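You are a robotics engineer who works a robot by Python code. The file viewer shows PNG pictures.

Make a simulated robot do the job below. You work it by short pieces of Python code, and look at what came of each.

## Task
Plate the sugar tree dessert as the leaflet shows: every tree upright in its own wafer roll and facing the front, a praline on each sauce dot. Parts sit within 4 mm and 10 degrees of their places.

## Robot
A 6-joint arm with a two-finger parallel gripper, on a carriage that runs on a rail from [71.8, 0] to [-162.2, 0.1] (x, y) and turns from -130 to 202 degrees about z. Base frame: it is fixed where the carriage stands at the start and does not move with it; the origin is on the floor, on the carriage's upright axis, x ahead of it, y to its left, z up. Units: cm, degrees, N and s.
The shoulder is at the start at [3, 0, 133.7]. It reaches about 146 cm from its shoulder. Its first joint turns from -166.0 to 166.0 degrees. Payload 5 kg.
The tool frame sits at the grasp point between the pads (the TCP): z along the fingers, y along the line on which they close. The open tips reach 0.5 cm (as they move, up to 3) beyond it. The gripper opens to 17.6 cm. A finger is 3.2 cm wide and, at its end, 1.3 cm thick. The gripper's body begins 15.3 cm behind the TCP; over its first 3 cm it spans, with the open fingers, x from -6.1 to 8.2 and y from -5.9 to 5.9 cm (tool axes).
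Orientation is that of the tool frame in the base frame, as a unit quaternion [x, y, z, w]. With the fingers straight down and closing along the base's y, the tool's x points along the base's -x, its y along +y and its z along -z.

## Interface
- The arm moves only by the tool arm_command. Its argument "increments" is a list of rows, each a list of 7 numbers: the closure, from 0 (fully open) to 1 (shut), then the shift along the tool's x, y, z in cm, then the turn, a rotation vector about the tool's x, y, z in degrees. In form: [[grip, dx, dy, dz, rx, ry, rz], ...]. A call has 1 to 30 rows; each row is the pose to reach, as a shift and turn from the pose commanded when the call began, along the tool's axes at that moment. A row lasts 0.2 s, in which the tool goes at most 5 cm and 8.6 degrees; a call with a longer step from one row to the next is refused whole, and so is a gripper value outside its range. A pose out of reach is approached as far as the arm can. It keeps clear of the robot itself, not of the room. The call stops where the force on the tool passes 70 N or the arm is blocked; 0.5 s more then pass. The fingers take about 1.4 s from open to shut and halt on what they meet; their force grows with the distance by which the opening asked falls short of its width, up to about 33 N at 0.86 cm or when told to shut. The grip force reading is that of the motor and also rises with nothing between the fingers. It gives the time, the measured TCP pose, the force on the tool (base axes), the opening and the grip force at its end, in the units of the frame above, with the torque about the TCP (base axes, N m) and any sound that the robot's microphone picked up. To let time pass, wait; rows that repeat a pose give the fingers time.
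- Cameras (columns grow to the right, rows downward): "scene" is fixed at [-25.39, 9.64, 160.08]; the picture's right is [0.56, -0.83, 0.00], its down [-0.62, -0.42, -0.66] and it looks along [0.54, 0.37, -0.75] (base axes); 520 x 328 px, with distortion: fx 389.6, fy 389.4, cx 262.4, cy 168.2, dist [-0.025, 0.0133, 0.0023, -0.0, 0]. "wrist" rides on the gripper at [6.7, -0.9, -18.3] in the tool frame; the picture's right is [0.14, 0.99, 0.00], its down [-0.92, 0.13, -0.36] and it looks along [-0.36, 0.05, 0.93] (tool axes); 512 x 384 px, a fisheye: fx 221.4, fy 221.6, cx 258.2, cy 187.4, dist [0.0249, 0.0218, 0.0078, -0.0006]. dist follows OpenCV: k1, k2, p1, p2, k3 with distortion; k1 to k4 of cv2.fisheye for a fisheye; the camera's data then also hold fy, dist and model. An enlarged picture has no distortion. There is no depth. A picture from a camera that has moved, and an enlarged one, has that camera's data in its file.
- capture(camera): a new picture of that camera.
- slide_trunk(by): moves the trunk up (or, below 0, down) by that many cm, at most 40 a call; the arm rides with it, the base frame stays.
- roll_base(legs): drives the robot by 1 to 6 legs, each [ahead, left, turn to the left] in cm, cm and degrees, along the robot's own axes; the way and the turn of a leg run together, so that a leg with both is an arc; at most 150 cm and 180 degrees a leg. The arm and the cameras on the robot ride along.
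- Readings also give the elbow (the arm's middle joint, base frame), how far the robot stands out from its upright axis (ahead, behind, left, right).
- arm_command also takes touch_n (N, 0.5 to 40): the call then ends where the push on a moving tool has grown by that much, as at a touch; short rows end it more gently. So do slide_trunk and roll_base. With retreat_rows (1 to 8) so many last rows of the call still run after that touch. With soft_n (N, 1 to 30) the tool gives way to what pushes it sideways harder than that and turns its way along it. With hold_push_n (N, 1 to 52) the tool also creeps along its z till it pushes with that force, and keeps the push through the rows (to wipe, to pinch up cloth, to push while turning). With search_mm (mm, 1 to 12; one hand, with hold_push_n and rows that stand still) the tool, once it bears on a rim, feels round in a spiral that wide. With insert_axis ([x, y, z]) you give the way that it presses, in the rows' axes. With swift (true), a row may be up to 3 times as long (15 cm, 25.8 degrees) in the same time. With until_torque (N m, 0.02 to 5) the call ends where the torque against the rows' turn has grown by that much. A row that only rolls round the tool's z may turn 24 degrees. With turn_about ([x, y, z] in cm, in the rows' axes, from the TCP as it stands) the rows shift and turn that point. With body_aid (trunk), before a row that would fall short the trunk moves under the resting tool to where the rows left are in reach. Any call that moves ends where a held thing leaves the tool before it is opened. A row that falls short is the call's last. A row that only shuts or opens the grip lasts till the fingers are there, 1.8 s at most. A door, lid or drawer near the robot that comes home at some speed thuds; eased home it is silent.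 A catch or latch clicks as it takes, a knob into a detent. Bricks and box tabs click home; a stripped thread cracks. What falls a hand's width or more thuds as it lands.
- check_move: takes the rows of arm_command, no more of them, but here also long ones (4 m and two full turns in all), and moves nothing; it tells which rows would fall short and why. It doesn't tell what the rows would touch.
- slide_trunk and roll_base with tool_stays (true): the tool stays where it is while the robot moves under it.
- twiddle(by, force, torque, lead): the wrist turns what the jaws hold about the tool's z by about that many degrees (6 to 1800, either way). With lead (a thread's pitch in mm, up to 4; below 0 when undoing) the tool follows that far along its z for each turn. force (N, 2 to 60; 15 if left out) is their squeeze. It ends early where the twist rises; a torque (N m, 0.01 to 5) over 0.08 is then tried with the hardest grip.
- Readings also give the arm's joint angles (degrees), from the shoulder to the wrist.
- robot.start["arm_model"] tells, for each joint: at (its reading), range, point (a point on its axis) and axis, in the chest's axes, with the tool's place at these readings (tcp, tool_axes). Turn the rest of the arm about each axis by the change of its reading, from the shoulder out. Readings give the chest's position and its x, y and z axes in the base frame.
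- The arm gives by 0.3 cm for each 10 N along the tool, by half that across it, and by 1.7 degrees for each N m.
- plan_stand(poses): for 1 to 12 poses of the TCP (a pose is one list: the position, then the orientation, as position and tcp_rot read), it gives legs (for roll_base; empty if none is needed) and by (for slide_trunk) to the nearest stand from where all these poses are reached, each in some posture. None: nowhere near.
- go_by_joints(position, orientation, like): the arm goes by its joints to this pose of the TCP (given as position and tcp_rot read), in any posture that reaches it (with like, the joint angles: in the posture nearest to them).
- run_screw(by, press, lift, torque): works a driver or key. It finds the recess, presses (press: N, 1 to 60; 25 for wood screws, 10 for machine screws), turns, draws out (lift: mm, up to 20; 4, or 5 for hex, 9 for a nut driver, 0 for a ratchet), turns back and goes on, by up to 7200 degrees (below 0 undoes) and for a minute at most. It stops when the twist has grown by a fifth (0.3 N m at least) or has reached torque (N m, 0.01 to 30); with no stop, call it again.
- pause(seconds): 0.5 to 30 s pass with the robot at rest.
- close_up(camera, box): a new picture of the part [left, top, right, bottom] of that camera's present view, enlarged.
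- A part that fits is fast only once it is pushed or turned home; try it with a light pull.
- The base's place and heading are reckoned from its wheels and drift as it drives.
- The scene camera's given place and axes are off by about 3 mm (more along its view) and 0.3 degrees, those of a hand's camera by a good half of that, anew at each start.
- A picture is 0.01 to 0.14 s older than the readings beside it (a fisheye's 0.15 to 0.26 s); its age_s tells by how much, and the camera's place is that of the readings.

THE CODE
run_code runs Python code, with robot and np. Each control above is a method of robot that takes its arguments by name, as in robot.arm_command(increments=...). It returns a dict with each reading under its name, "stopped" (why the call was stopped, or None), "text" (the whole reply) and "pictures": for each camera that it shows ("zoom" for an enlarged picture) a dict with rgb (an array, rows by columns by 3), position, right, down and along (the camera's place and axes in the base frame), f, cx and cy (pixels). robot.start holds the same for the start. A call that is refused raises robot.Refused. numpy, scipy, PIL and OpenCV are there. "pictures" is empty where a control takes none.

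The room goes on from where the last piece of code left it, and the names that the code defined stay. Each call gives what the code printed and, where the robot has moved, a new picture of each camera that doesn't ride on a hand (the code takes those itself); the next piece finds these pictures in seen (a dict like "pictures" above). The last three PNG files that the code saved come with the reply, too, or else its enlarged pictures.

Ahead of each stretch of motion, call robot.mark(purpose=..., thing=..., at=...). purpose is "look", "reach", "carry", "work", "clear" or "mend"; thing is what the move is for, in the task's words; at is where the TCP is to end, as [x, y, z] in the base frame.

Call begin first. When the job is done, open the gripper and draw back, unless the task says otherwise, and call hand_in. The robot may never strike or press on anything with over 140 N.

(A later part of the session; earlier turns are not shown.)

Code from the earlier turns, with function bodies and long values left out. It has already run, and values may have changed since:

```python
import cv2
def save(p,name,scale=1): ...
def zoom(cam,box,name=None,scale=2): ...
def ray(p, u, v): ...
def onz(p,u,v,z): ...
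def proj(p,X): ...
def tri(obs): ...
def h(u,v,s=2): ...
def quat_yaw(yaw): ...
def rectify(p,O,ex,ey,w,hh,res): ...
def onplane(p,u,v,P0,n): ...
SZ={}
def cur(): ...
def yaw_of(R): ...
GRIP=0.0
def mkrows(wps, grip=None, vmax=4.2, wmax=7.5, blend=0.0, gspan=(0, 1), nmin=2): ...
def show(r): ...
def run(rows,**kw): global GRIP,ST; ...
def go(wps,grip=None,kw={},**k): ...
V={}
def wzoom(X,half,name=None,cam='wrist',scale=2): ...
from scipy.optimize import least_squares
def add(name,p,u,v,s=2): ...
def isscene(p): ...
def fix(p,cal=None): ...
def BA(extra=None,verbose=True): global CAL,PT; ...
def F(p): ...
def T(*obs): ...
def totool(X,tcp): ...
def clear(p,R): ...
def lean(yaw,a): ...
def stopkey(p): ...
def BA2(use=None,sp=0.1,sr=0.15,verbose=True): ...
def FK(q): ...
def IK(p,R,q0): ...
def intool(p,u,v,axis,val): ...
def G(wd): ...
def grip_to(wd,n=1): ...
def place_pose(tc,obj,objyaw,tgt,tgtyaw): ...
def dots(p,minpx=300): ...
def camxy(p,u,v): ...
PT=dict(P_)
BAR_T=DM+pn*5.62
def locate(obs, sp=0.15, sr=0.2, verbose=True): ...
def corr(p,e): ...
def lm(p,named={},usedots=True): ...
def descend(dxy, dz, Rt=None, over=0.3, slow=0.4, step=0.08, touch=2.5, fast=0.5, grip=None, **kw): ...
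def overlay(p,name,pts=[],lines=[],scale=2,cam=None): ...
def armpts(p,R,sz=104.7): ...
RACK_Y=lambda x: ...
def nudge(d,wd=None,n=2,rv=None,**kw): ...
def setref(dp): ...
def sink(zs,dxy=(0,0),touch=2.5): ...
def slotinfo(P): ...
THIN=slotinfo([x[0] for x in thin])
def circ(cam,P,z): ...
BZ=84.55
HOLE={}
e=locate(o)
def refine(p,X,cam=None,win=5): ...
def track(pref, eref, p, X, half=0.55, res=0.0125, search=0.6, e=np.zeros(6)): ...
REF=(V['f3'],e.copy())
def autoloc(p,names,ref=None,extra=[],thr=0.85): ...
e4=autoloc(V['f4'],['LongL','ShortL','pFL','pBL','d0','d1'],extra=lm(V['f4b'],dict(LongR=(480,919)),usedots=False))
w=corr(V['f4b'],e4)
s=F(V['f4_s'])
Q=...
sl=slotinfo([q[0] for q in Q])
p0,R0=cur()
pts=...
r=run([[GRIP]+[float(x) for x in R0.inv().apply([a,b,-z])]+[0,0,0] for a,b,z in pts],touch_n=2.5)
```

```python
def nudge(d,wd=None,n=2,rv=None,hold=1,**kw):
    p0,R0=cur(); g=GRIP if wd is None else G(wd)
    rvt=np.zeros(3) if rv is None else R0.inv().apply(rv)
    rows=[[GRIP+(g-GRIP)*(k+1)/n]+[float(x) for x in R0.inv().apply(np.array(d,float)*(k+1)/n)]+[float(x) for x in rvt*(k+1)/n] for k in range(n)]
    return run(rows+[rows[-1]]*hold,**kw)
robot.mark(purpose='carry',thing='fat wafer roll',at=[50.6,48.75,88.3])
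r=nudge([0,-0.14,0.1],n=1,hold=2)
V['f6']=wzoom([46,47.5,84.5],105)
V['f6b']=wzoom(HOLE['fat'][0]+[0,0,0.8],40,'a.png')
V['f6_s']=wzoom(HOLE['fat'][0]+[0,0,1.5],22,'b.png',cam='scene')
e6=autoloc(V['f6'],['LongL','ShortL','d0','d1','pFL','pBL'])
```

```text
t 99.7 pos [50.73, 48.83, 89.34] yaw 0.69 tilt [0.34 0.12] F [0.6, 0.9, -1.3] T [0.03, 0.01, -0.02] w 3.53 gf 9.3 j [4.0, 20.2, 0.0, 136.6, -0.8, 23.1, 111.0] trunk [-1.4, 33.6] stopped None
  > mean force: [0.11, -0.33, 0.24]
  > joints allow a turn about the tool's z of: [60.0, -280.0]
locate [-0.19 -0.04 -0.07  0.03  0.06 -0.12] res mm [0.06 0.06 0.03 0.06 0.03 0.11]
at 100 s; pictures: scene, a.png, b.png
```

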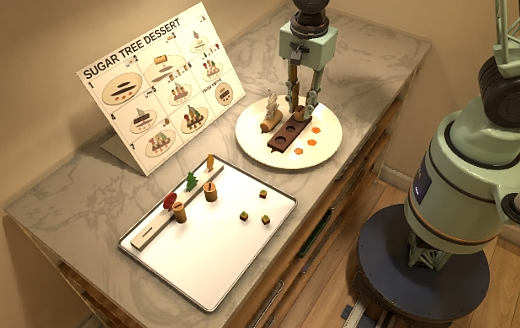

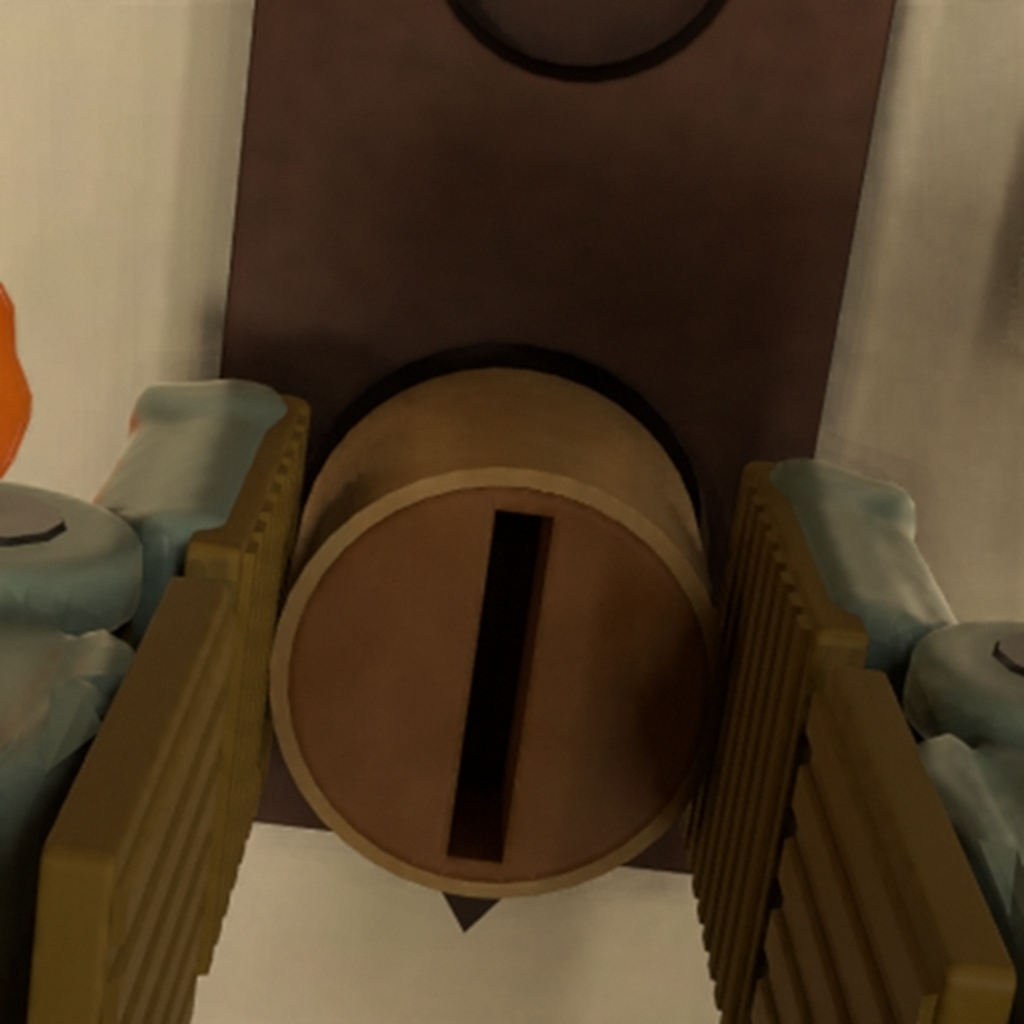

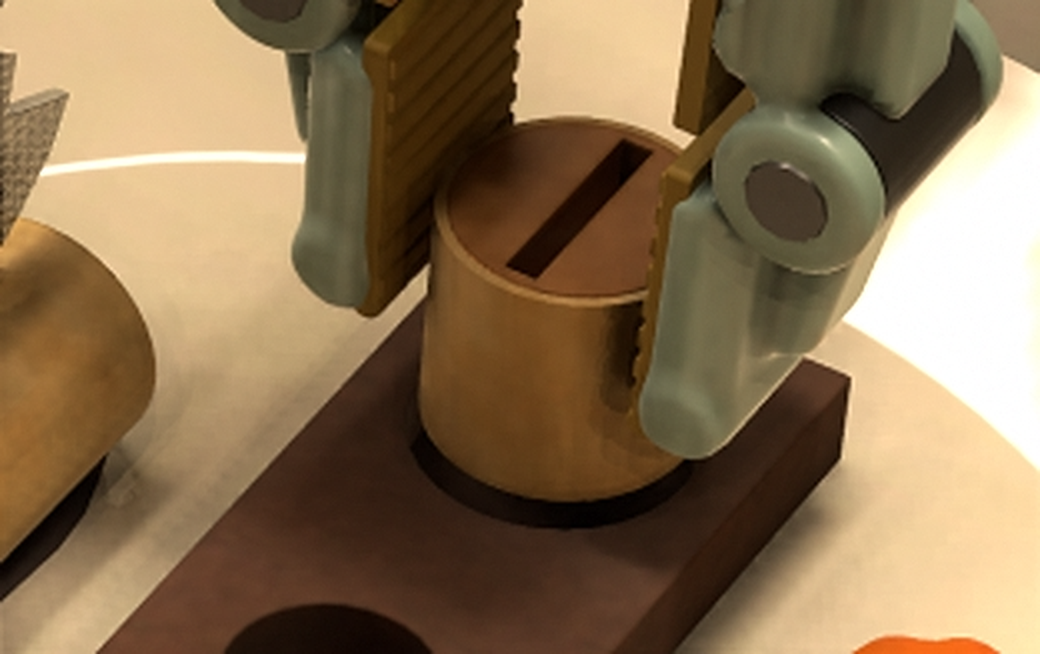

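```python
w=corr(V['f6b'],e6); s=F(V['f6_s'])
Q=[tri([(w,*h(*a)),(s,*h(*b))]) for a,b in [((496,510),(537,278)),((554,517),(504,267)),((502,863),(621,138)),((447,858),(654,151))]]
print(Q); sl=slotinfo([q[0] for q in Q]); print(sl)
hc=circ(w,[(312,465),(390,378),(500,343),(600,365),(685,445)],BZ); hs=circ(s,[(410,440),(460,500),(570,527),(650,512),(693,468)],BZ); print(hc,hs)
off=(hc[0][:2]+hs[0][:2])/2-sl[0][:2]; print('offset',off)
if np.linalg.norm(off)<0.07:
    r=sink([0.1,0.2,0.32,0.5,0.7,0.85]+list(np.arange(0.93,1.55,0.07)),dxy=off*0.7)
    V['f7b']=wzoom(HOLE['fat'][0]+[0,0,0.8],40,'a.png')
    V['f7_s']=wzoom(HOLE['fat'][0]+[0,0,1.5],22,'b.png',cam='scene')
```

```text
[(array([49.37, 48.53, 88.07]), [0.018, 0.018]), (array([49.36, 48.97, 88.02]), [0.009, 0.009]), (array([52.18, 49.01, 88.06]), [0.002, 0.002]), (array([52.22, 48.58, 88.04]), [0.01, 0.01])]
(array([50.78, 48.77, 88.05]), np.float64(0.8505843062364461), np.float64(2.833880276313991))
(array([50.72, 48.81, 84.55]), np.float64(3.6598734309200283)) (array([50.74, 48.76, 84.55]), np.float64(3.6221810754594865))
offset [-0.05  0.01]
t 102.6 pos [50.88, 48.89, 88.28] yaw 0.69 tilt [0.34 0.12] F [-0.7, -0.1, 1.0] T [0.0, 0.02, 0.02] w 3.53 gf 9.3 j [4.0, 21.3, 0.0, 137.0, -0.8, 21.6, 111.0] trunk [-1.4, 33.6] stopped stopped in row 12: the force on the tool changed by as much as was asked; the commanded pose now lies on the row's line, as far along as the tool got
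  > joints allow a turn about the tool's z of: [60.0, -280.0]
  > stopped in row 12: the force on the tool changed by as much as was asked; the commanded pose now lies on the row's line, as far along as the tool got
went down 1.0600000000000023
at 103 s; pictures: scene, a.png, b.png
```

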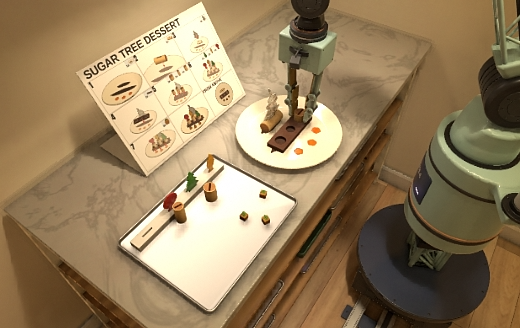

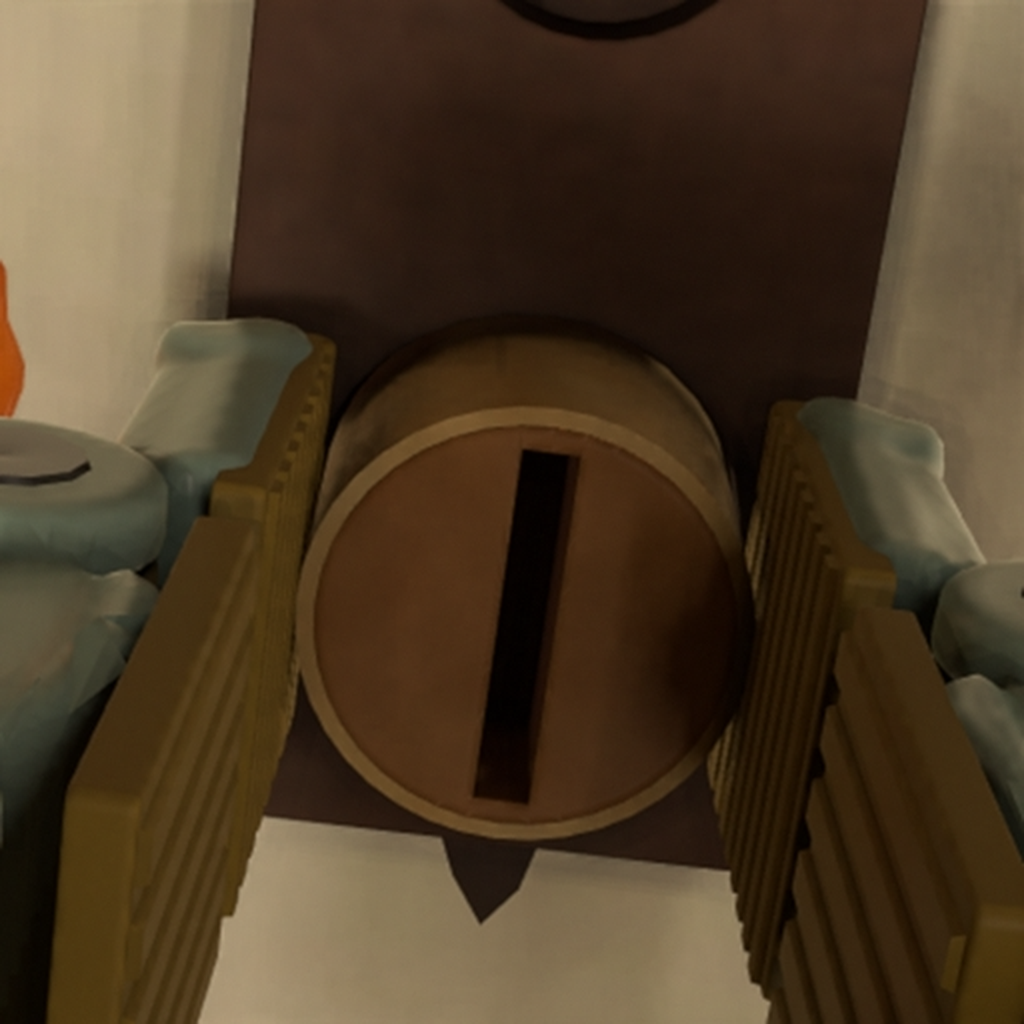

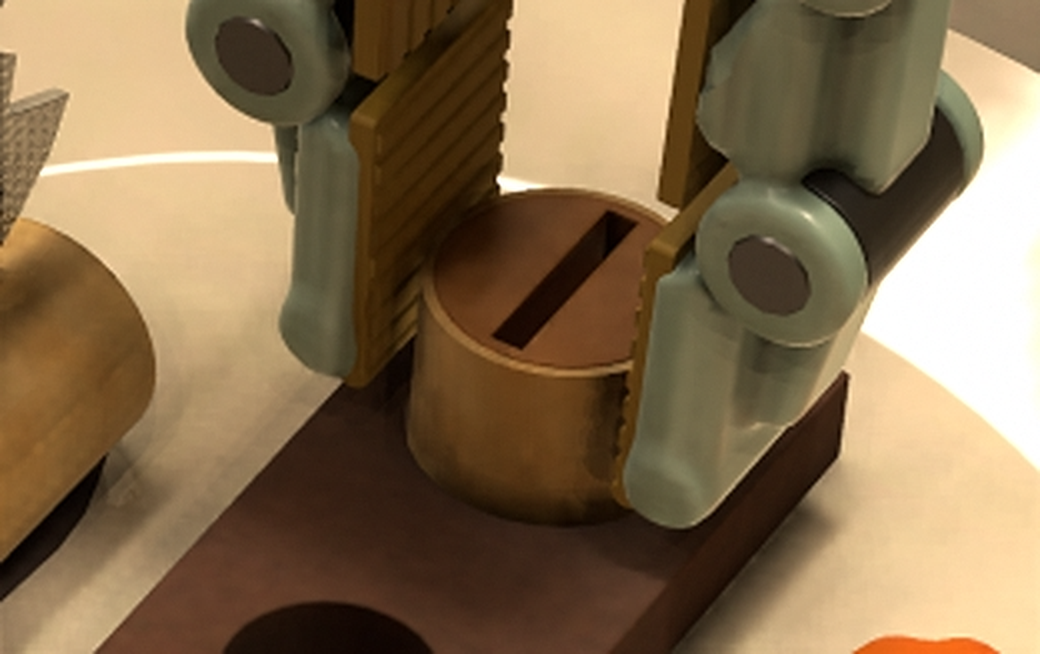

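```python
robot.mark(purpose='clear',thing='fat wafer roll',at=[50.8,48.5,92.5])
r=grip_to(4.3)
p,R=cur(); tcn=THIN[0]
wps=[(p+[0,0,4.5],R),([40,47.3,93.5],15),([10,52,94.5],80),([tcn[0],tcn[1],94.3],80),([tcn[0],tcn[1],92.2],80)]
rows=mkrows(wps,grip=G(3.6),gspan=(0.3,0.7),blend=2.5,vmax=4.0); rows+=[rows[-1]]; print(len(rows),robot.check_move(increments=rows)['text'])
robot.mark(purpose='reach',thing='thin wafer roll',at=[float(tcn[0]),float(tcn[1]),89.2])
r=run(rows)
V['t1']=wzoom(tcn+[0,0.5,-0.5],58,'a.png')
SZ['fat_placed']=wzoom(BAR_T+[0,0,1],40,'b.png',cam='scene')
```

```text
t 103.1 pos [50.88, 48.89, 88.28] yaw 0.69 tilt [0.34 0.12] F [0.3, 0.8, 0.6] T [0.01, -0.01, 0.01] w 4.33 gf 0.1 j [4.0, 21.3, 0.0, 137.0, -0.8, 21.6, 111.1] trunk [-1.4, 33.6] stopped None
  > mean force: [-0.16, 0.17, 0.45]
  > joints allow a turn about the tool's z of: [60.0, -280.0]
17 every row is in reach
t 106.8 pos [6.04, 54.45, 92.32] yaw 80.18 tilt [-0.16  0.01] F [0.0, 0.2, -0.8] T [0.05, 0.03, 0.05] w 3.74 gf 0.0 j [-25.3, 37.3, 0.0, 94.7, 0.1, 47.9, 60.1] trunk [-1.4, 33.6] stopped None
  > joints allow a turn about the tool's z of: [110.0, -230.0]
at 107 s; pictures: scene, a.png, b.png
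```

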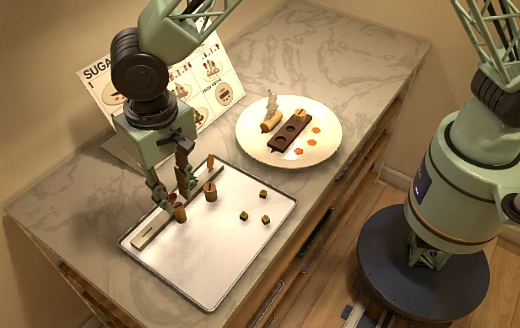

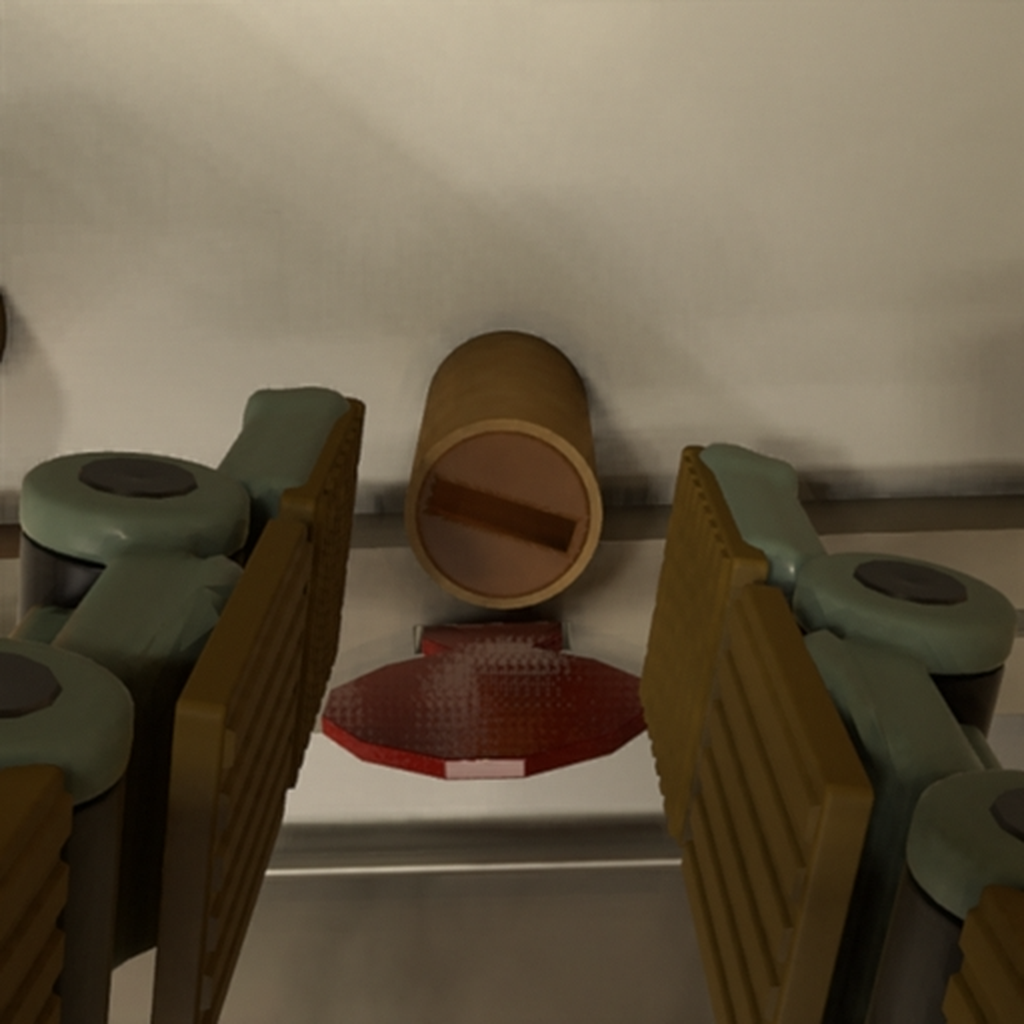

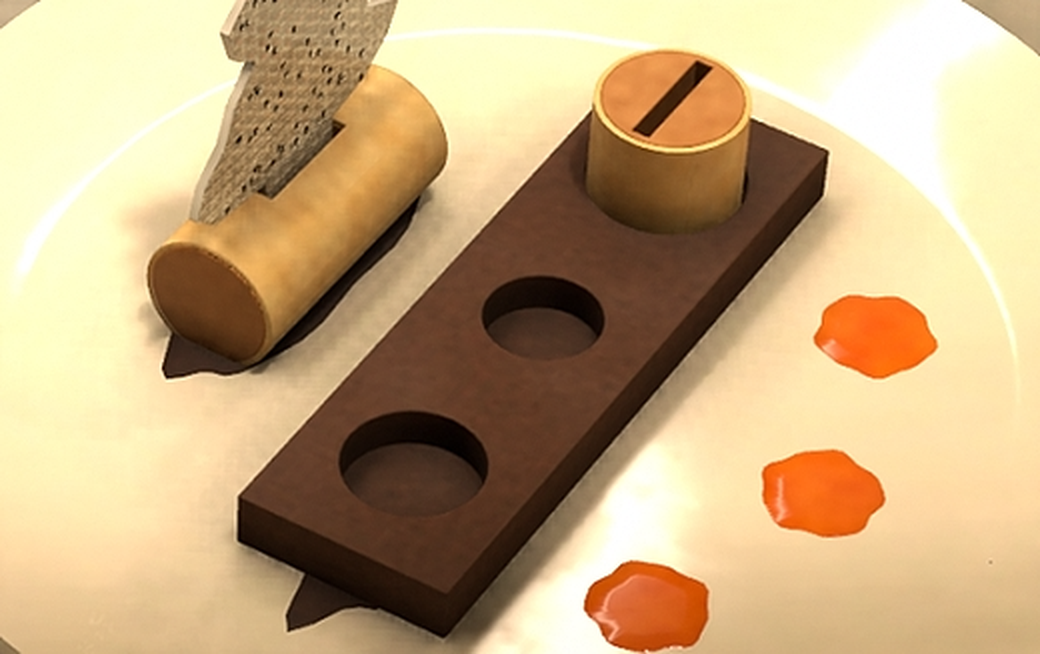

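```python
w=F(V['t1']); tc=w['tcp']
c,dia=circ(w,[(405,512),(603,520),(505,419),(503,609)],88.07); print(c,dia,totool(c,tc))
sl=slotinfo([onz(w,*h(*q),88.07) for q in [(578,521),(567,555),(424,511),(433,476)]]); print(sl,totool(sl[0],tc))
print('red top',[onz(w,*h(*q),89.5) for q in [(446,761),(524,760),(524,777)]],[onz(w,*h(*q),87.3) for q in [(322,718),(645,710)]])
print('red slot',[onz(w,*h(*q),84.22) for q in [(415,624),(568,621),(570,650)]])
print('finger corner',tc[0]+tc[1].apply([-1.7,3.2,0]),tc[0]+tc[1].apply([-1.7,1.8,0]),tc[0]+tc[1].apply([-1.7,4.7,0]))
s=F(SZ['fat_placed'])
for k,q in dict(pFR=(828,151),pFL=(447,595),pBL=(238,498)).items(): print(k,onz(s,*h(*q),BZ)-PT[k])
```

```text
[ 5.96 54.44 88.07] 2.5075043821304956 [0.02 0.06 4.25]
(array([ 6.01, 54.44, 88.07]), np.float64(-19.865459480047427), np.float64(1.9107022926576738)) [0.01 0.02 4.25]
red top [array([ 6.78, 57.16, 89.5 ]), array([ 5.81, 57.18, 89.5 ]), array([ 5.81, 57.41, 89.5 ])] [array([ 8.56, 57.48, 87.3 ]), array([ 4.16, 57.51, 87.3 ])]
red slot [array([ 7.44, 57.32, 84.22]), array([ 5.12, 57.35, 84.22]), array([ 5.11, 57.82, 84.22])]
finger corner [ 3.18 56.67 92.33] [ 4.56 56.43 92.32] [ 1.7  56.93 92.33]
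pFR [0.05 0.11 0.  ]
pFL [0.02 0.02 0.  ]
pBL [0.02 0.02 0.  ]
at 107 s; pictures: none, as the robot has not moved
```

```python
d=tc[1].apply([0.16,0.04,0])
r=nudge([d[0],d[1],-3.2],wd=3.2,n=4,hold=0)
r=grip_to(2.15,2)
V['t2']=wzoom(tcn+[0,0,-0.5],45,'a.png')
V['t2_s']=wzoom(tcn+[0,0,-2],28,'b.png',cam='scene')
```

```text
t 108.5 pos [5.76, 54.17, 88.99] yaw 80.18 tilt [-0.09 -0.07] F [-0.6, 0.2, 0.2] T [0.01, 0.0, 0.0] w 3.15 gf 0.0 j [-25.5, 39.2, 0.0, 95.6, 0.1, 45.2, 60.3] trunk [-1.4, 33.6] stopped None
  > joints allow a turn about the tool's z of: [110.0, -230.0]
t 109.2 pos [5.75, 54.18, 88.99] yaw 80.18 tilt [-0.09 -0.07] F [-0.5, 0.4, -0.9] T [-0.01, -0.01, 0.0] w 2.48 gf 9.3 j [-25.5, 39.2, 0.0, 95.6, 0.1, 45.2, 60.3] trunk [-1.4, 33.6] stopped None
  > mean force: [0.12, -0.1, -0.11]
  > joints allow a turn about the tool's z of: [110.0, -230.0]
at 109 s; pictures: scene, a.png, b.png
```

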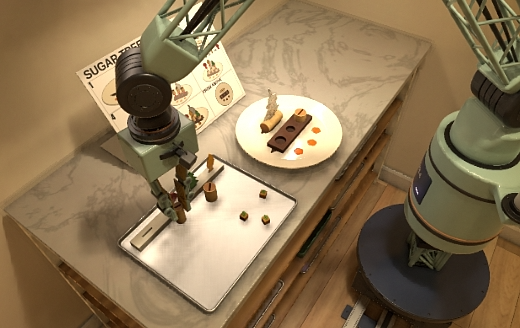

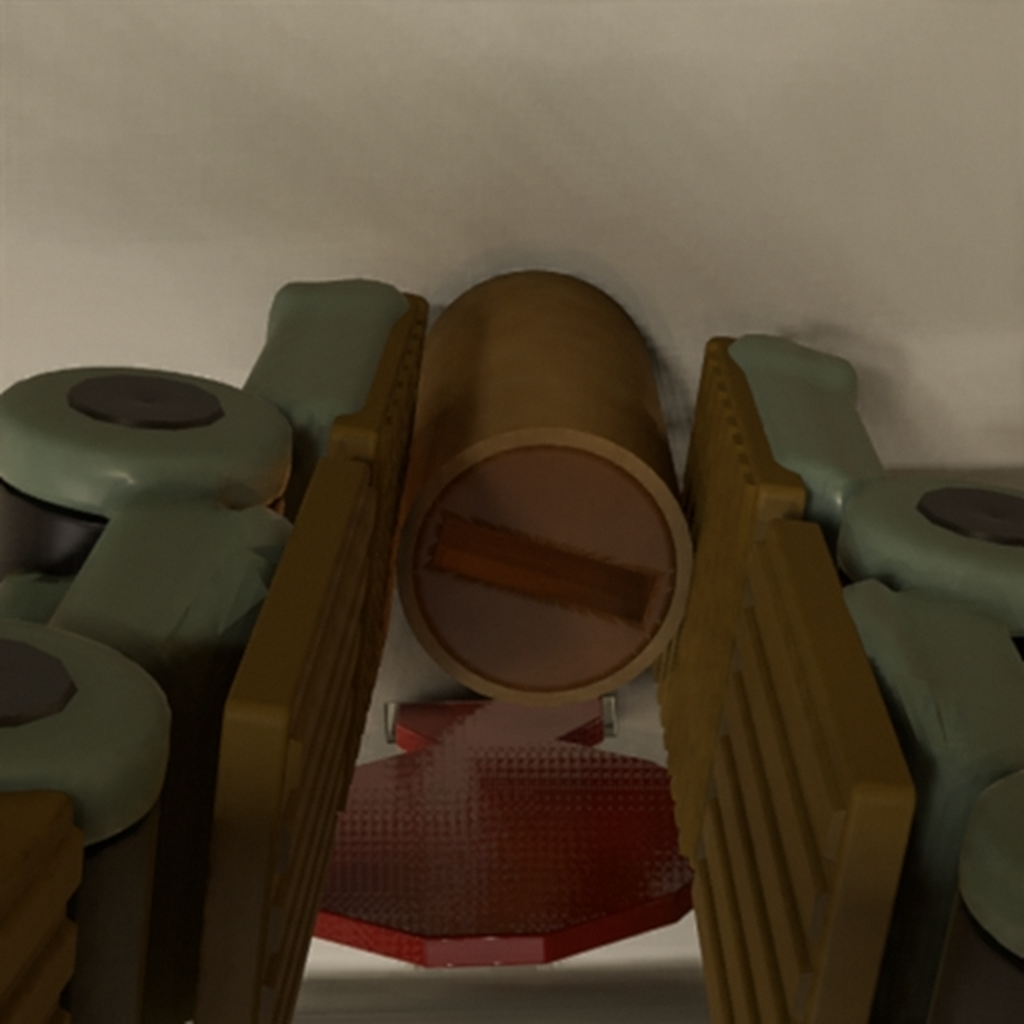

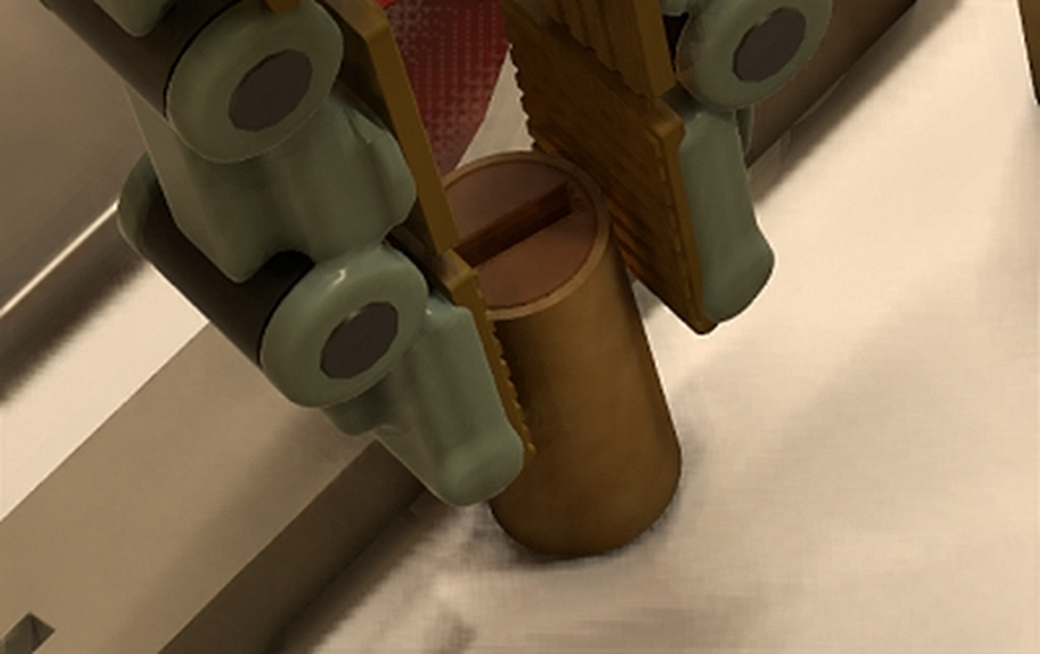

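```python
w=F(V['t2']); tc=w['tcp']
c,dia=circ(w,[(397,560),(694,570),(545,427),(545,707)],88.07); print(c,dia,totool(c,tc))
sl=slotinfo([onz(w,*h(*q),88.07) for q in [(659,575),(642,626),(430,565),(446,513)]]); print(sl)
BYAW=1.2
s=F(SZ['fat_placed'])
for k,q in dict(pFR=(828,151),pFL=(447,595),pBL=(238,498)).items(): PT[k]=onz(s,*h(*q),BZ)
HOLE['thin']=circ(s,[(482,318),(605,318),(544,275),(543,360)],BZ); HOLE['med']=circ(s,[(339,463),(489,464),(414,410),(414,517)],BZ); print(HOLE)
setref(np.r_[THIN[0][:2]-c[:2],0]); p,R=cur()
Pp,Rp=place_pose((p,R),THIN[0],sl[1],[*HOLE['thin'][0][:2],83.65+5.6],BYAW); print(Pp,yaw_of(Rp))
hov=Pp+[0,0,0.9+0.65]
wps=[(p+[0,-0.3,4.3],R),([12,48.6,93.6],86),(np.r_[hov[:2],93.8],Rp),(hov,Rp)]
rows=mkrows(wps,blend=2.5,vmax=3.8); rows+=[rows[-1]]*2; print(len(rows),robot.check_move(increments=rows)['text'])
robot.mark(purpose='carry',thing='thin wafer roll',at=[float(x) for x in Pp])
r=run(rows)
V['t3']=wzoom([45.3,47.5,84.5],105,'a.png')
V['t3b']=wzoom(HOLE['thin'][0]+[0,0,2.5],40,'b.png')
V['t3_s']=wzoom(HOLE['thin'][0]+[0,0,2.5],26,'c.png',cam='scene')
```

```text
[ 5.6  54.5  88.07] 2.4920846190698858 [-0.29  0.2   0.92]
(array([ 5.61, 54.5 , 88.07]), np.float64(-19.069203054918464), np.float64(1.8593508101845595))
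{'fat': (array([50.72, 48.76, 84.55]), np.float64(3.67974256363507)), 'thin': (array([45.37, 48.71, 84.55]), np.float64(2.6932012185381096)), 'med': (array([39.97, 48.6 , 84.55]), np.float64(3.2002888999200994))}
[45.62 48.47 90.17] 100.45250819851161
17 every row is in reach
t 112.7 pos [45.33, 48.53, 91.7] yaw 100.07 tilt [-0.24 -0.1 ] F [1.0, 0.1, -0.4] T [0.03, 0.0, -0.02] w 2.48 gf 9.1 j [-1.5, 19.1, 0.0, 133.4, 0.6, 27.4, 15.8] trunk [-1.4, 33.6] stopped None
  > mean force: [0.12, 0.07, -0.62]
  > joints allow a turn about the tool's z of: [150.0, -190.0]
at 113 s; pictures: scene, a.png, b.png, c.png
```

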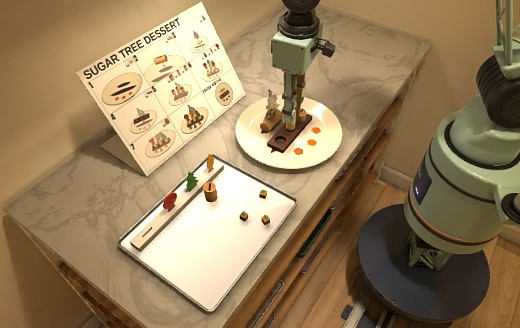

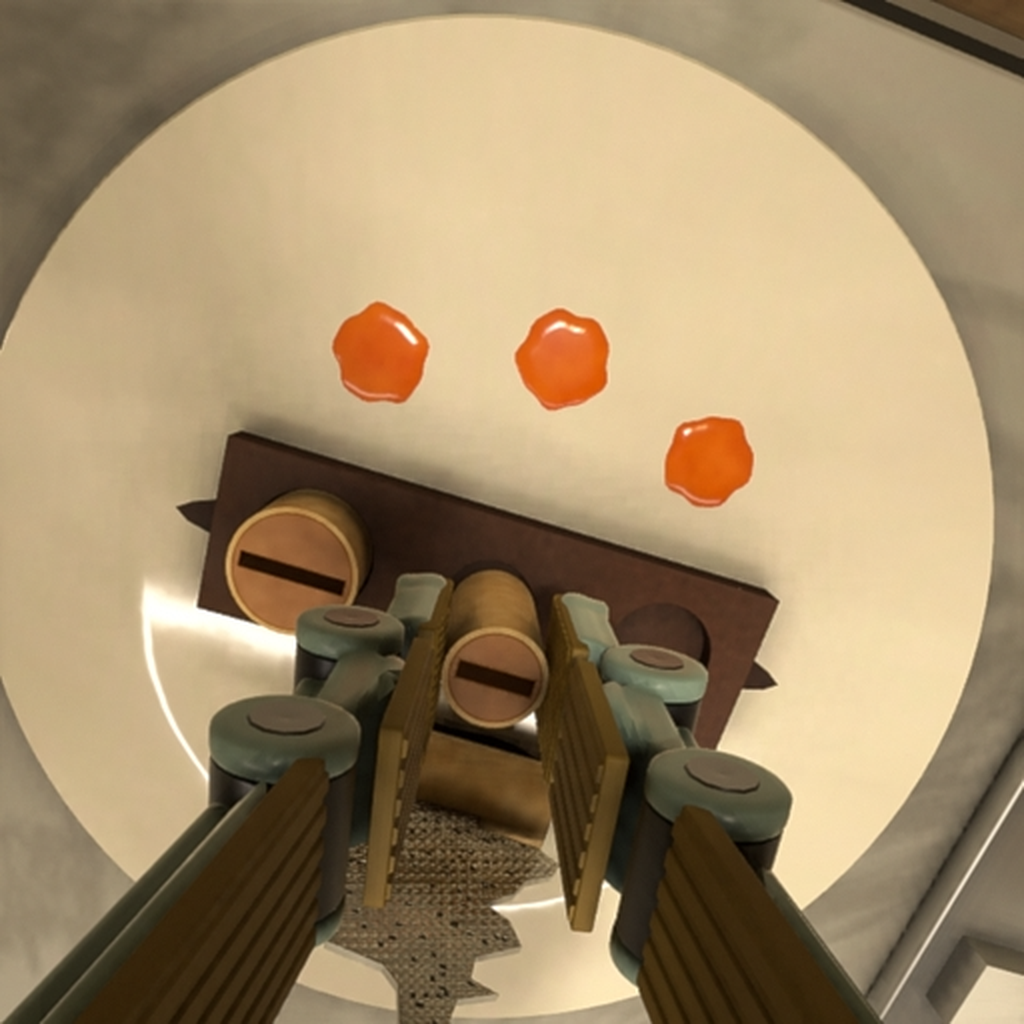

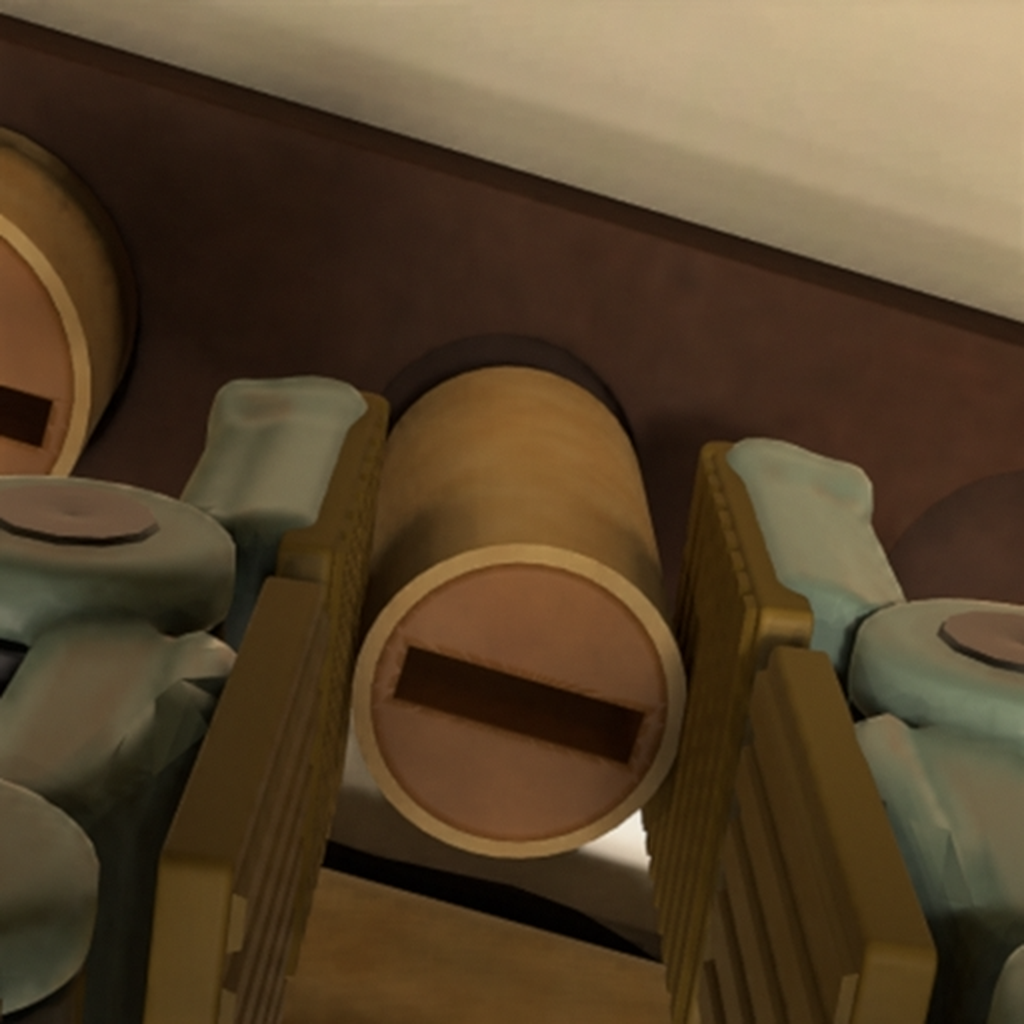

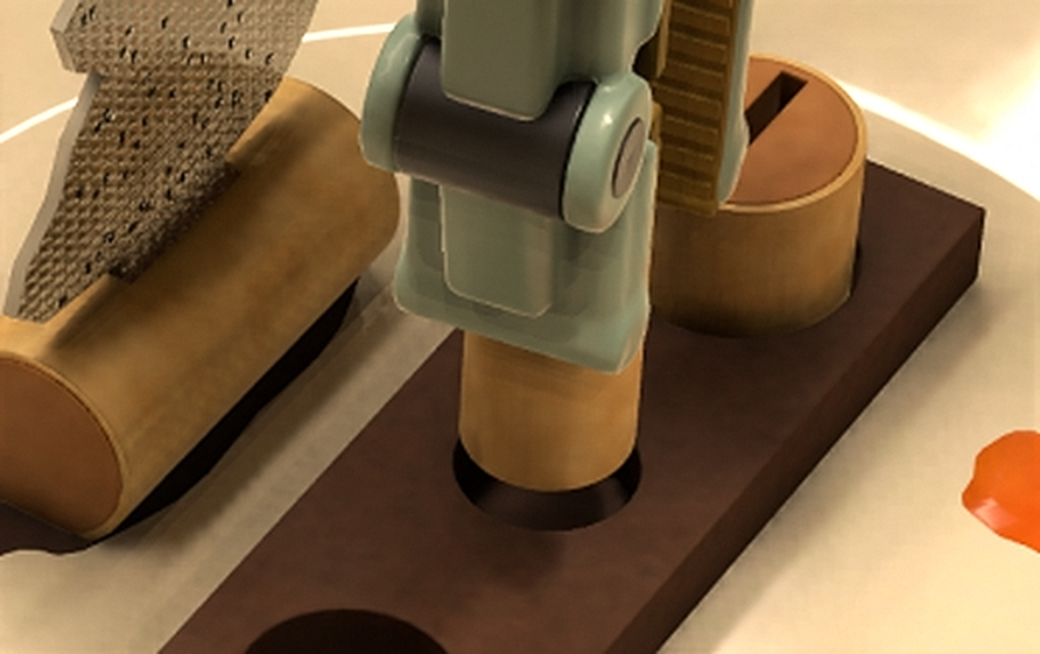

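```python
def circ2(obs,D,z0,fixz=False):
    def res(x):
        z=z0 if fixz else x[2]
        return [np.linalg.norm(onz(cam,*h(*q),z)[:2]-x[:2])-D/2 for cam,P in obs for q in P]
    c0=np.mean([onz(cam,*h(*q),z0) for cam,P in obs for q in P],0)
    best=None
    for d in ([0,0,0],[.8,0,0],[0,.8,0],[.6,.6,0]):
        s_=least_squares(res,c0+d)
        if best is None or s_.cost<best.cost: best=s_
    return best.x,np.abs(best.fun).max().round(3)
e=locate(lm(V['t3'],dict(LongL=(778,684),LongR=(177,508),pFL=(779,602),pFR=(228,438))))
w=corr(V['t3b'],e); s=F(V['t3_s'])
rb=circ2([(w,[(392,432),(440,384),(510,365),(580,386),(625,432)]),(s,[(461,440),(495,478),(552,491),(605,478),(634,448)])],2.46,85.2); print('bottom',rb)
hh=circ2([(w,[(390,390),(440,348),(505,333),(570,355),(615,397)]),(s,[(453,468),(480,512),(550,531),(615,512),(641,470)])],2.68,BZ); print('hole',hh,HOLE['thin'])
zt_=V['t3']['tcp'][0][2]+e[2]-0.92
print(circ(w,[(353,695),(687,705),(520,543),(518,859)],zt_),slotinfo([onz(w,*h(*q),zt_) for q in [(644,713),(628,765),(393,698),(408,645)]]))
```

```text
locate [-0.03 -0.08 -0.11  0.11  0.07 -0.22] res mm [0.09 0.15 0.73 0.33 0.35 0.26 0.01]
bottom (array([45.25, 48.68, 85.3 ]), np.float64(0.02))
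hole (array([45.34, 48.71, 84.56]), np.float64(0.032)) (array([45.37, 48.71, 84.55]), np.float64(2.6932012185381096))
(array([45.14, 48.68, 90.67]), np.float64(2.5087179307750778)) (array([45.15, 48.69, 90.67]), np.float64(0.6731550759660978), np.float64(1.839937921935778))
at 113 s; pictures: none, as the robot has not moved
```

```python
r=nudge([0.10,0.03,-0.33],n=1,hold=2)
V['t4']=wzoom([45.3,47.5,84.5],105)
V['t4b']=wzoom(HOLE['thin'][0]+[0,0,2.0],30,'a.png')
V['t4_s']=wzoom(HOLE['thin'][0]+[0,0,1.5],20,'b.png',cam='scene')
e4=autoloc(V['t4'],['LongL','LongR','d0','d1','d2','pFL','pFR'],ref=(V['t3'],e))
```

```text
t 113.4 pos [45.41, 48.7, 91.31] yaw 100.07 tilt [-0.16 -0.01] F [-0.5, 0.5, -0.1] T [0.04, -0.01, -0.03] w 2.48 gf 9.6 j [-1.4, 19.4, 0.0, 133.5, 0.4, 27.0, 16.0] trunk [-1.4, 33.6] stopped None
  > mean force: [-0.02, 0.05, -0.43]
  > joints allow a turn about the tool's z of: [150.0, -190.0]
locate [ 0.   -0.06 -0.06 -0.   -0.01 -0.23] res mm [0.05 0.05 0.02 0.05 0.07 0.07 0.02]
at 113 s; pictures: scene, a.png, b.png
```

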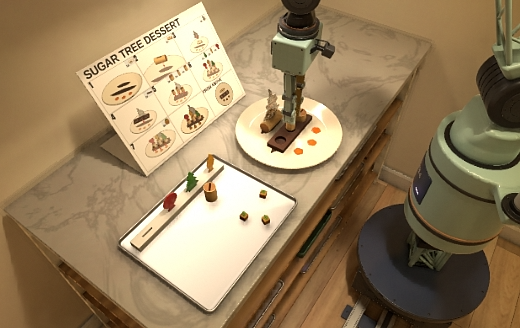

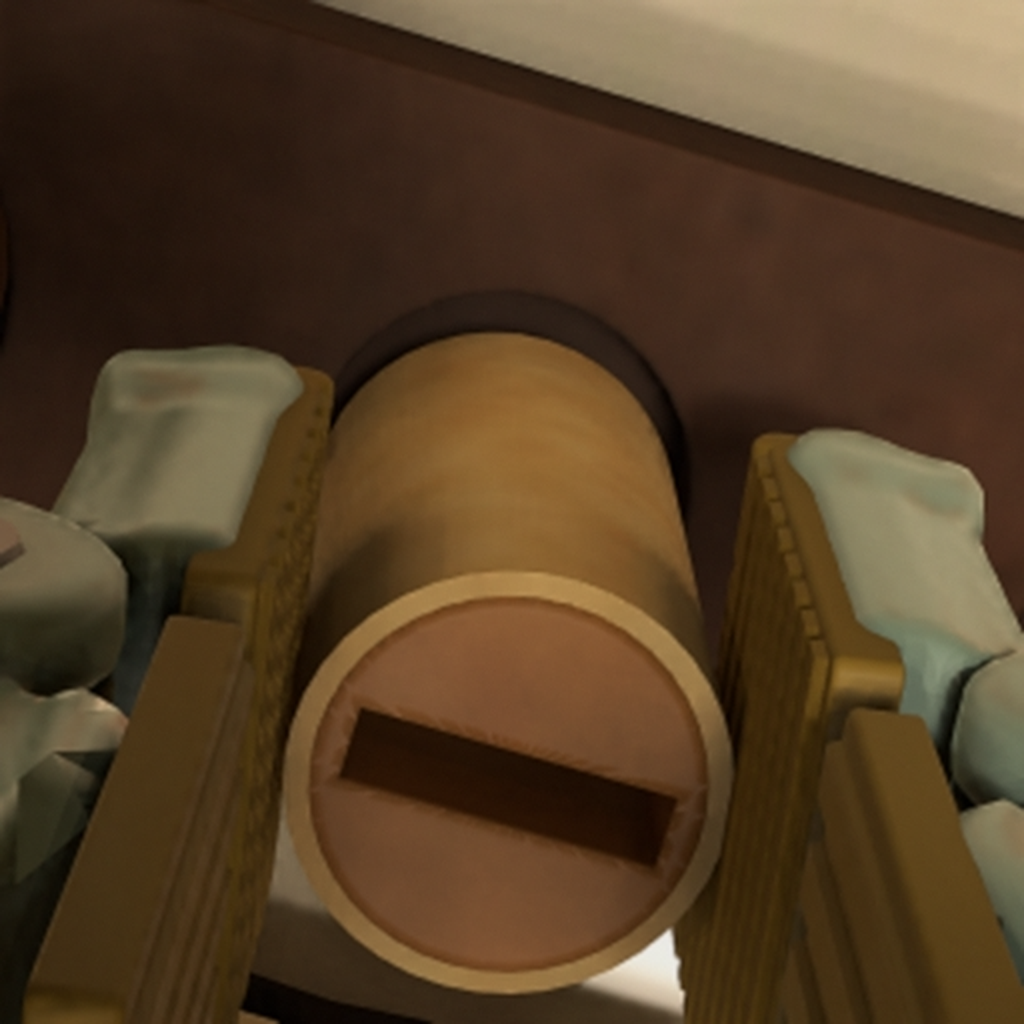

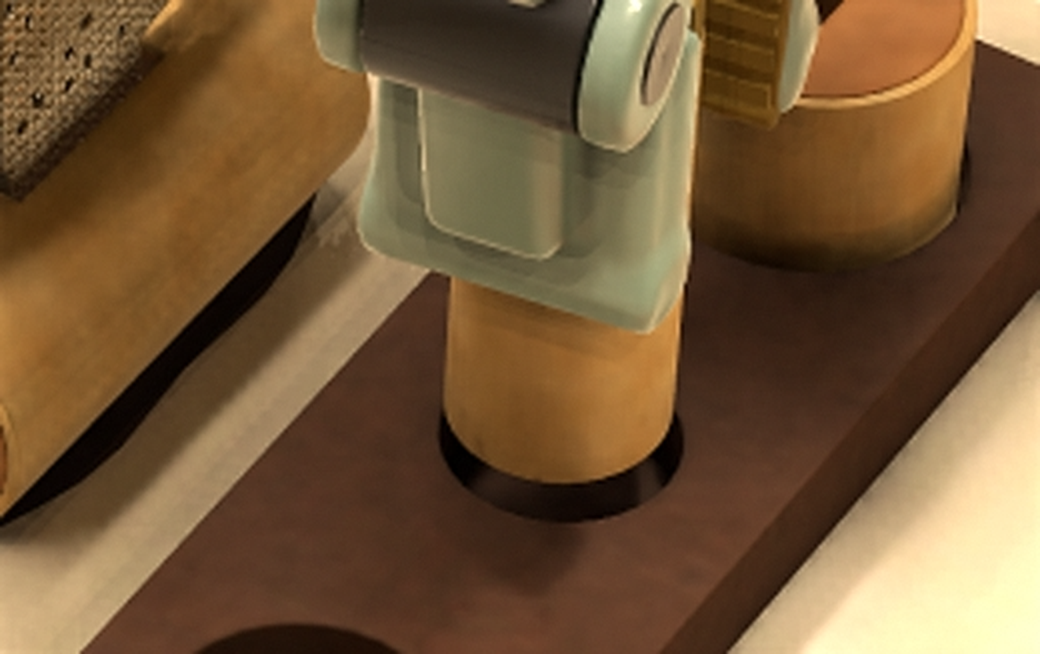

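```python
w=corr(V['t4b'],e4); s=F(V['t4_s'])
rb=circ2([(w,[(335,422),(400,358),(500,332),(600,363),(665,440)]),(s,[(446,417),(490,466),(560,484),(630,468),(668,428)])],2.46,85.0); print('bottom',rb)
hh=circ2([(w,[(338,378),(410,312),(505,289),(600,318),(675,405)]),(s,[(439,438),(475,496),(562,522),(645,499),(685,440)])],2.68,BZ); print('hole',hh)
off=hh[0][:2]-rb[0][:2]; print('offset',off)
if np.linalg.norm(off)<0.09:
    r=sink([0.06,0.16,0.28,0.45,0.65,0.85]+list(np.arange(0.95,1.6,0.07)),dxy=off*0.8)
    V['t5b']=wzoom(HOLE['thin'][0]+[0,0,2.0],36,'a.png')
    V['t5_s']=wzoom(HOLE['thin'][0]+[0,0,1.5],20,'b.png',cam='scene')
```

```text
bottom (array([45.35, 48.77, 84.99]), np.float64(0.024))
hole (array([45.35, 48.7 , 84.56]), np.float64(0.038))
offset [ 0.   -0.07]
t 115.1 pos [45.44, 48.41, 90.8] yaw 100.07 tilt [-0.16 -0.01] F [0.2, -0.3, 0.5] T [0.01, 0.01, 0.03] w 2.48 gf 9.6 j [-1.5, 19.7, 0.0, 133.8, 0.3, 26.3, 16.1] trunk [-1.4, 33.6] stopped stopped in row 6: the force on the tool changed by as much as was asked; the commanded pose now lies on the row's line, as far along as the tool got
  > joints allow a turn about the tool's z of: [150.0, -190.0]
  > stopped in row 6: the force on the tool changed by as much as was asked; the commanded pose now lies on the row's line, as far along as the tool got
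went down 0.5100000000000051
at 115 s; pictures: scene, a.png, b.png
```

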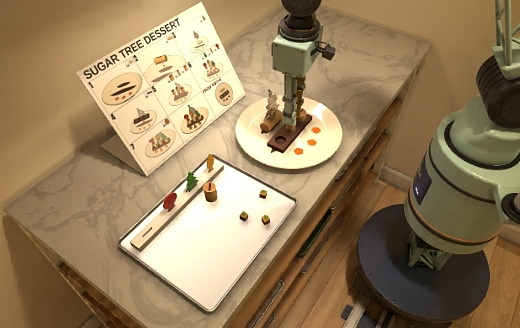

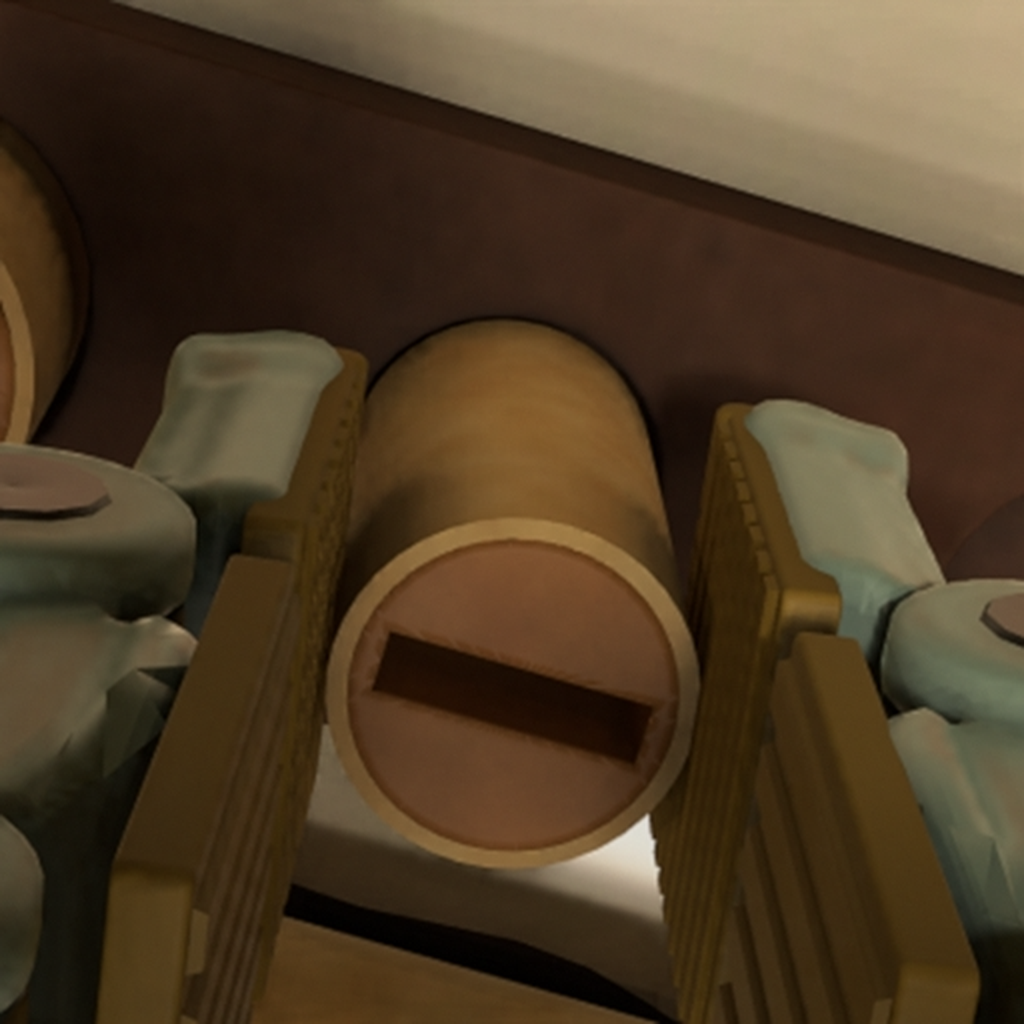

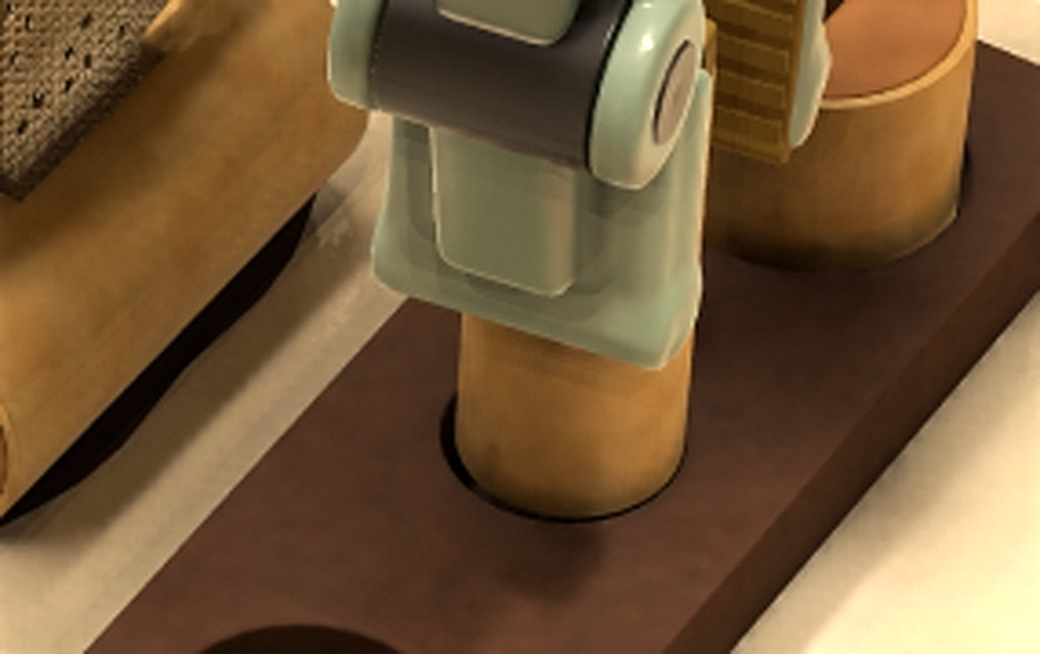

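```python
p0,R0=cur()
pts=[(0,0.09,-0.04),(0,0.09,0.0),(0,0.09,0.1),(0,0.09,0.25),(0,0.09,0.45),(0,0.09,0.62)]+[(0,0.09,z) for z in np.arange(0.72,1.3,0.07)]
r=run([[GRIP]+[float(x) for x in R0.inv().apply([a,b,-z])]+[0,0,0] for a,b,z in pts],touch_n=3); print(p0[2]-r['position'][2])
V['t6']=wzoom([45.3,47.5,84.5],105)
V['t6b']=wzoom(HOLE['thin'][0]+[0,0,2.0],36,'a.png')
V['t6_s']=wzoom(HOLE['thin'][0]+[0,0,1.5],20,'b.png',cam='scene')
e6=autoloc(V['t6'],['LongL','LongR','d0','d1','d2','pFL','pFR'],ref=(V['t3'],e))
print('camera moved',corr(V['t6'],e6)['position']-corr(V['t4'],e4)['position'])
```

```text
t 118.0 pos [45.41, 48.53, 90.12] yaw 100.07 tilt [-0.16 -0.01] F [0.1, 0.1, 0.7] T [0.02, 0.03, -0.02] w 2.48 gf 9.7 j [-1.5, 20.5, 0.0, 134.2, 0.4, 25.2, 16.0] trunk [-1.4, 33.6] stopped stopped in row 12: the force on the tool changed by as much as was asked; the commanded pose now lies on the row's line, as far along as the tool got
  > joints allow a turn about the tool's z of: [150.0, -190.0]
  > stopped in row 12: the force on the tool changed by as much as was asked; the commanded pose now lies on the row's line, as far along as the tool got
0.6799999999999926
locate [-0.13 -0.05 -0.08 -0.13  0.02 -0.15] res mm [0.07 0.04 0.04 0.06 0.05 0.09 0.04]
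camera moved [ 0.07 -0.09 -1.23]
at 118 s; pictures: scene, a.png, b.png
```

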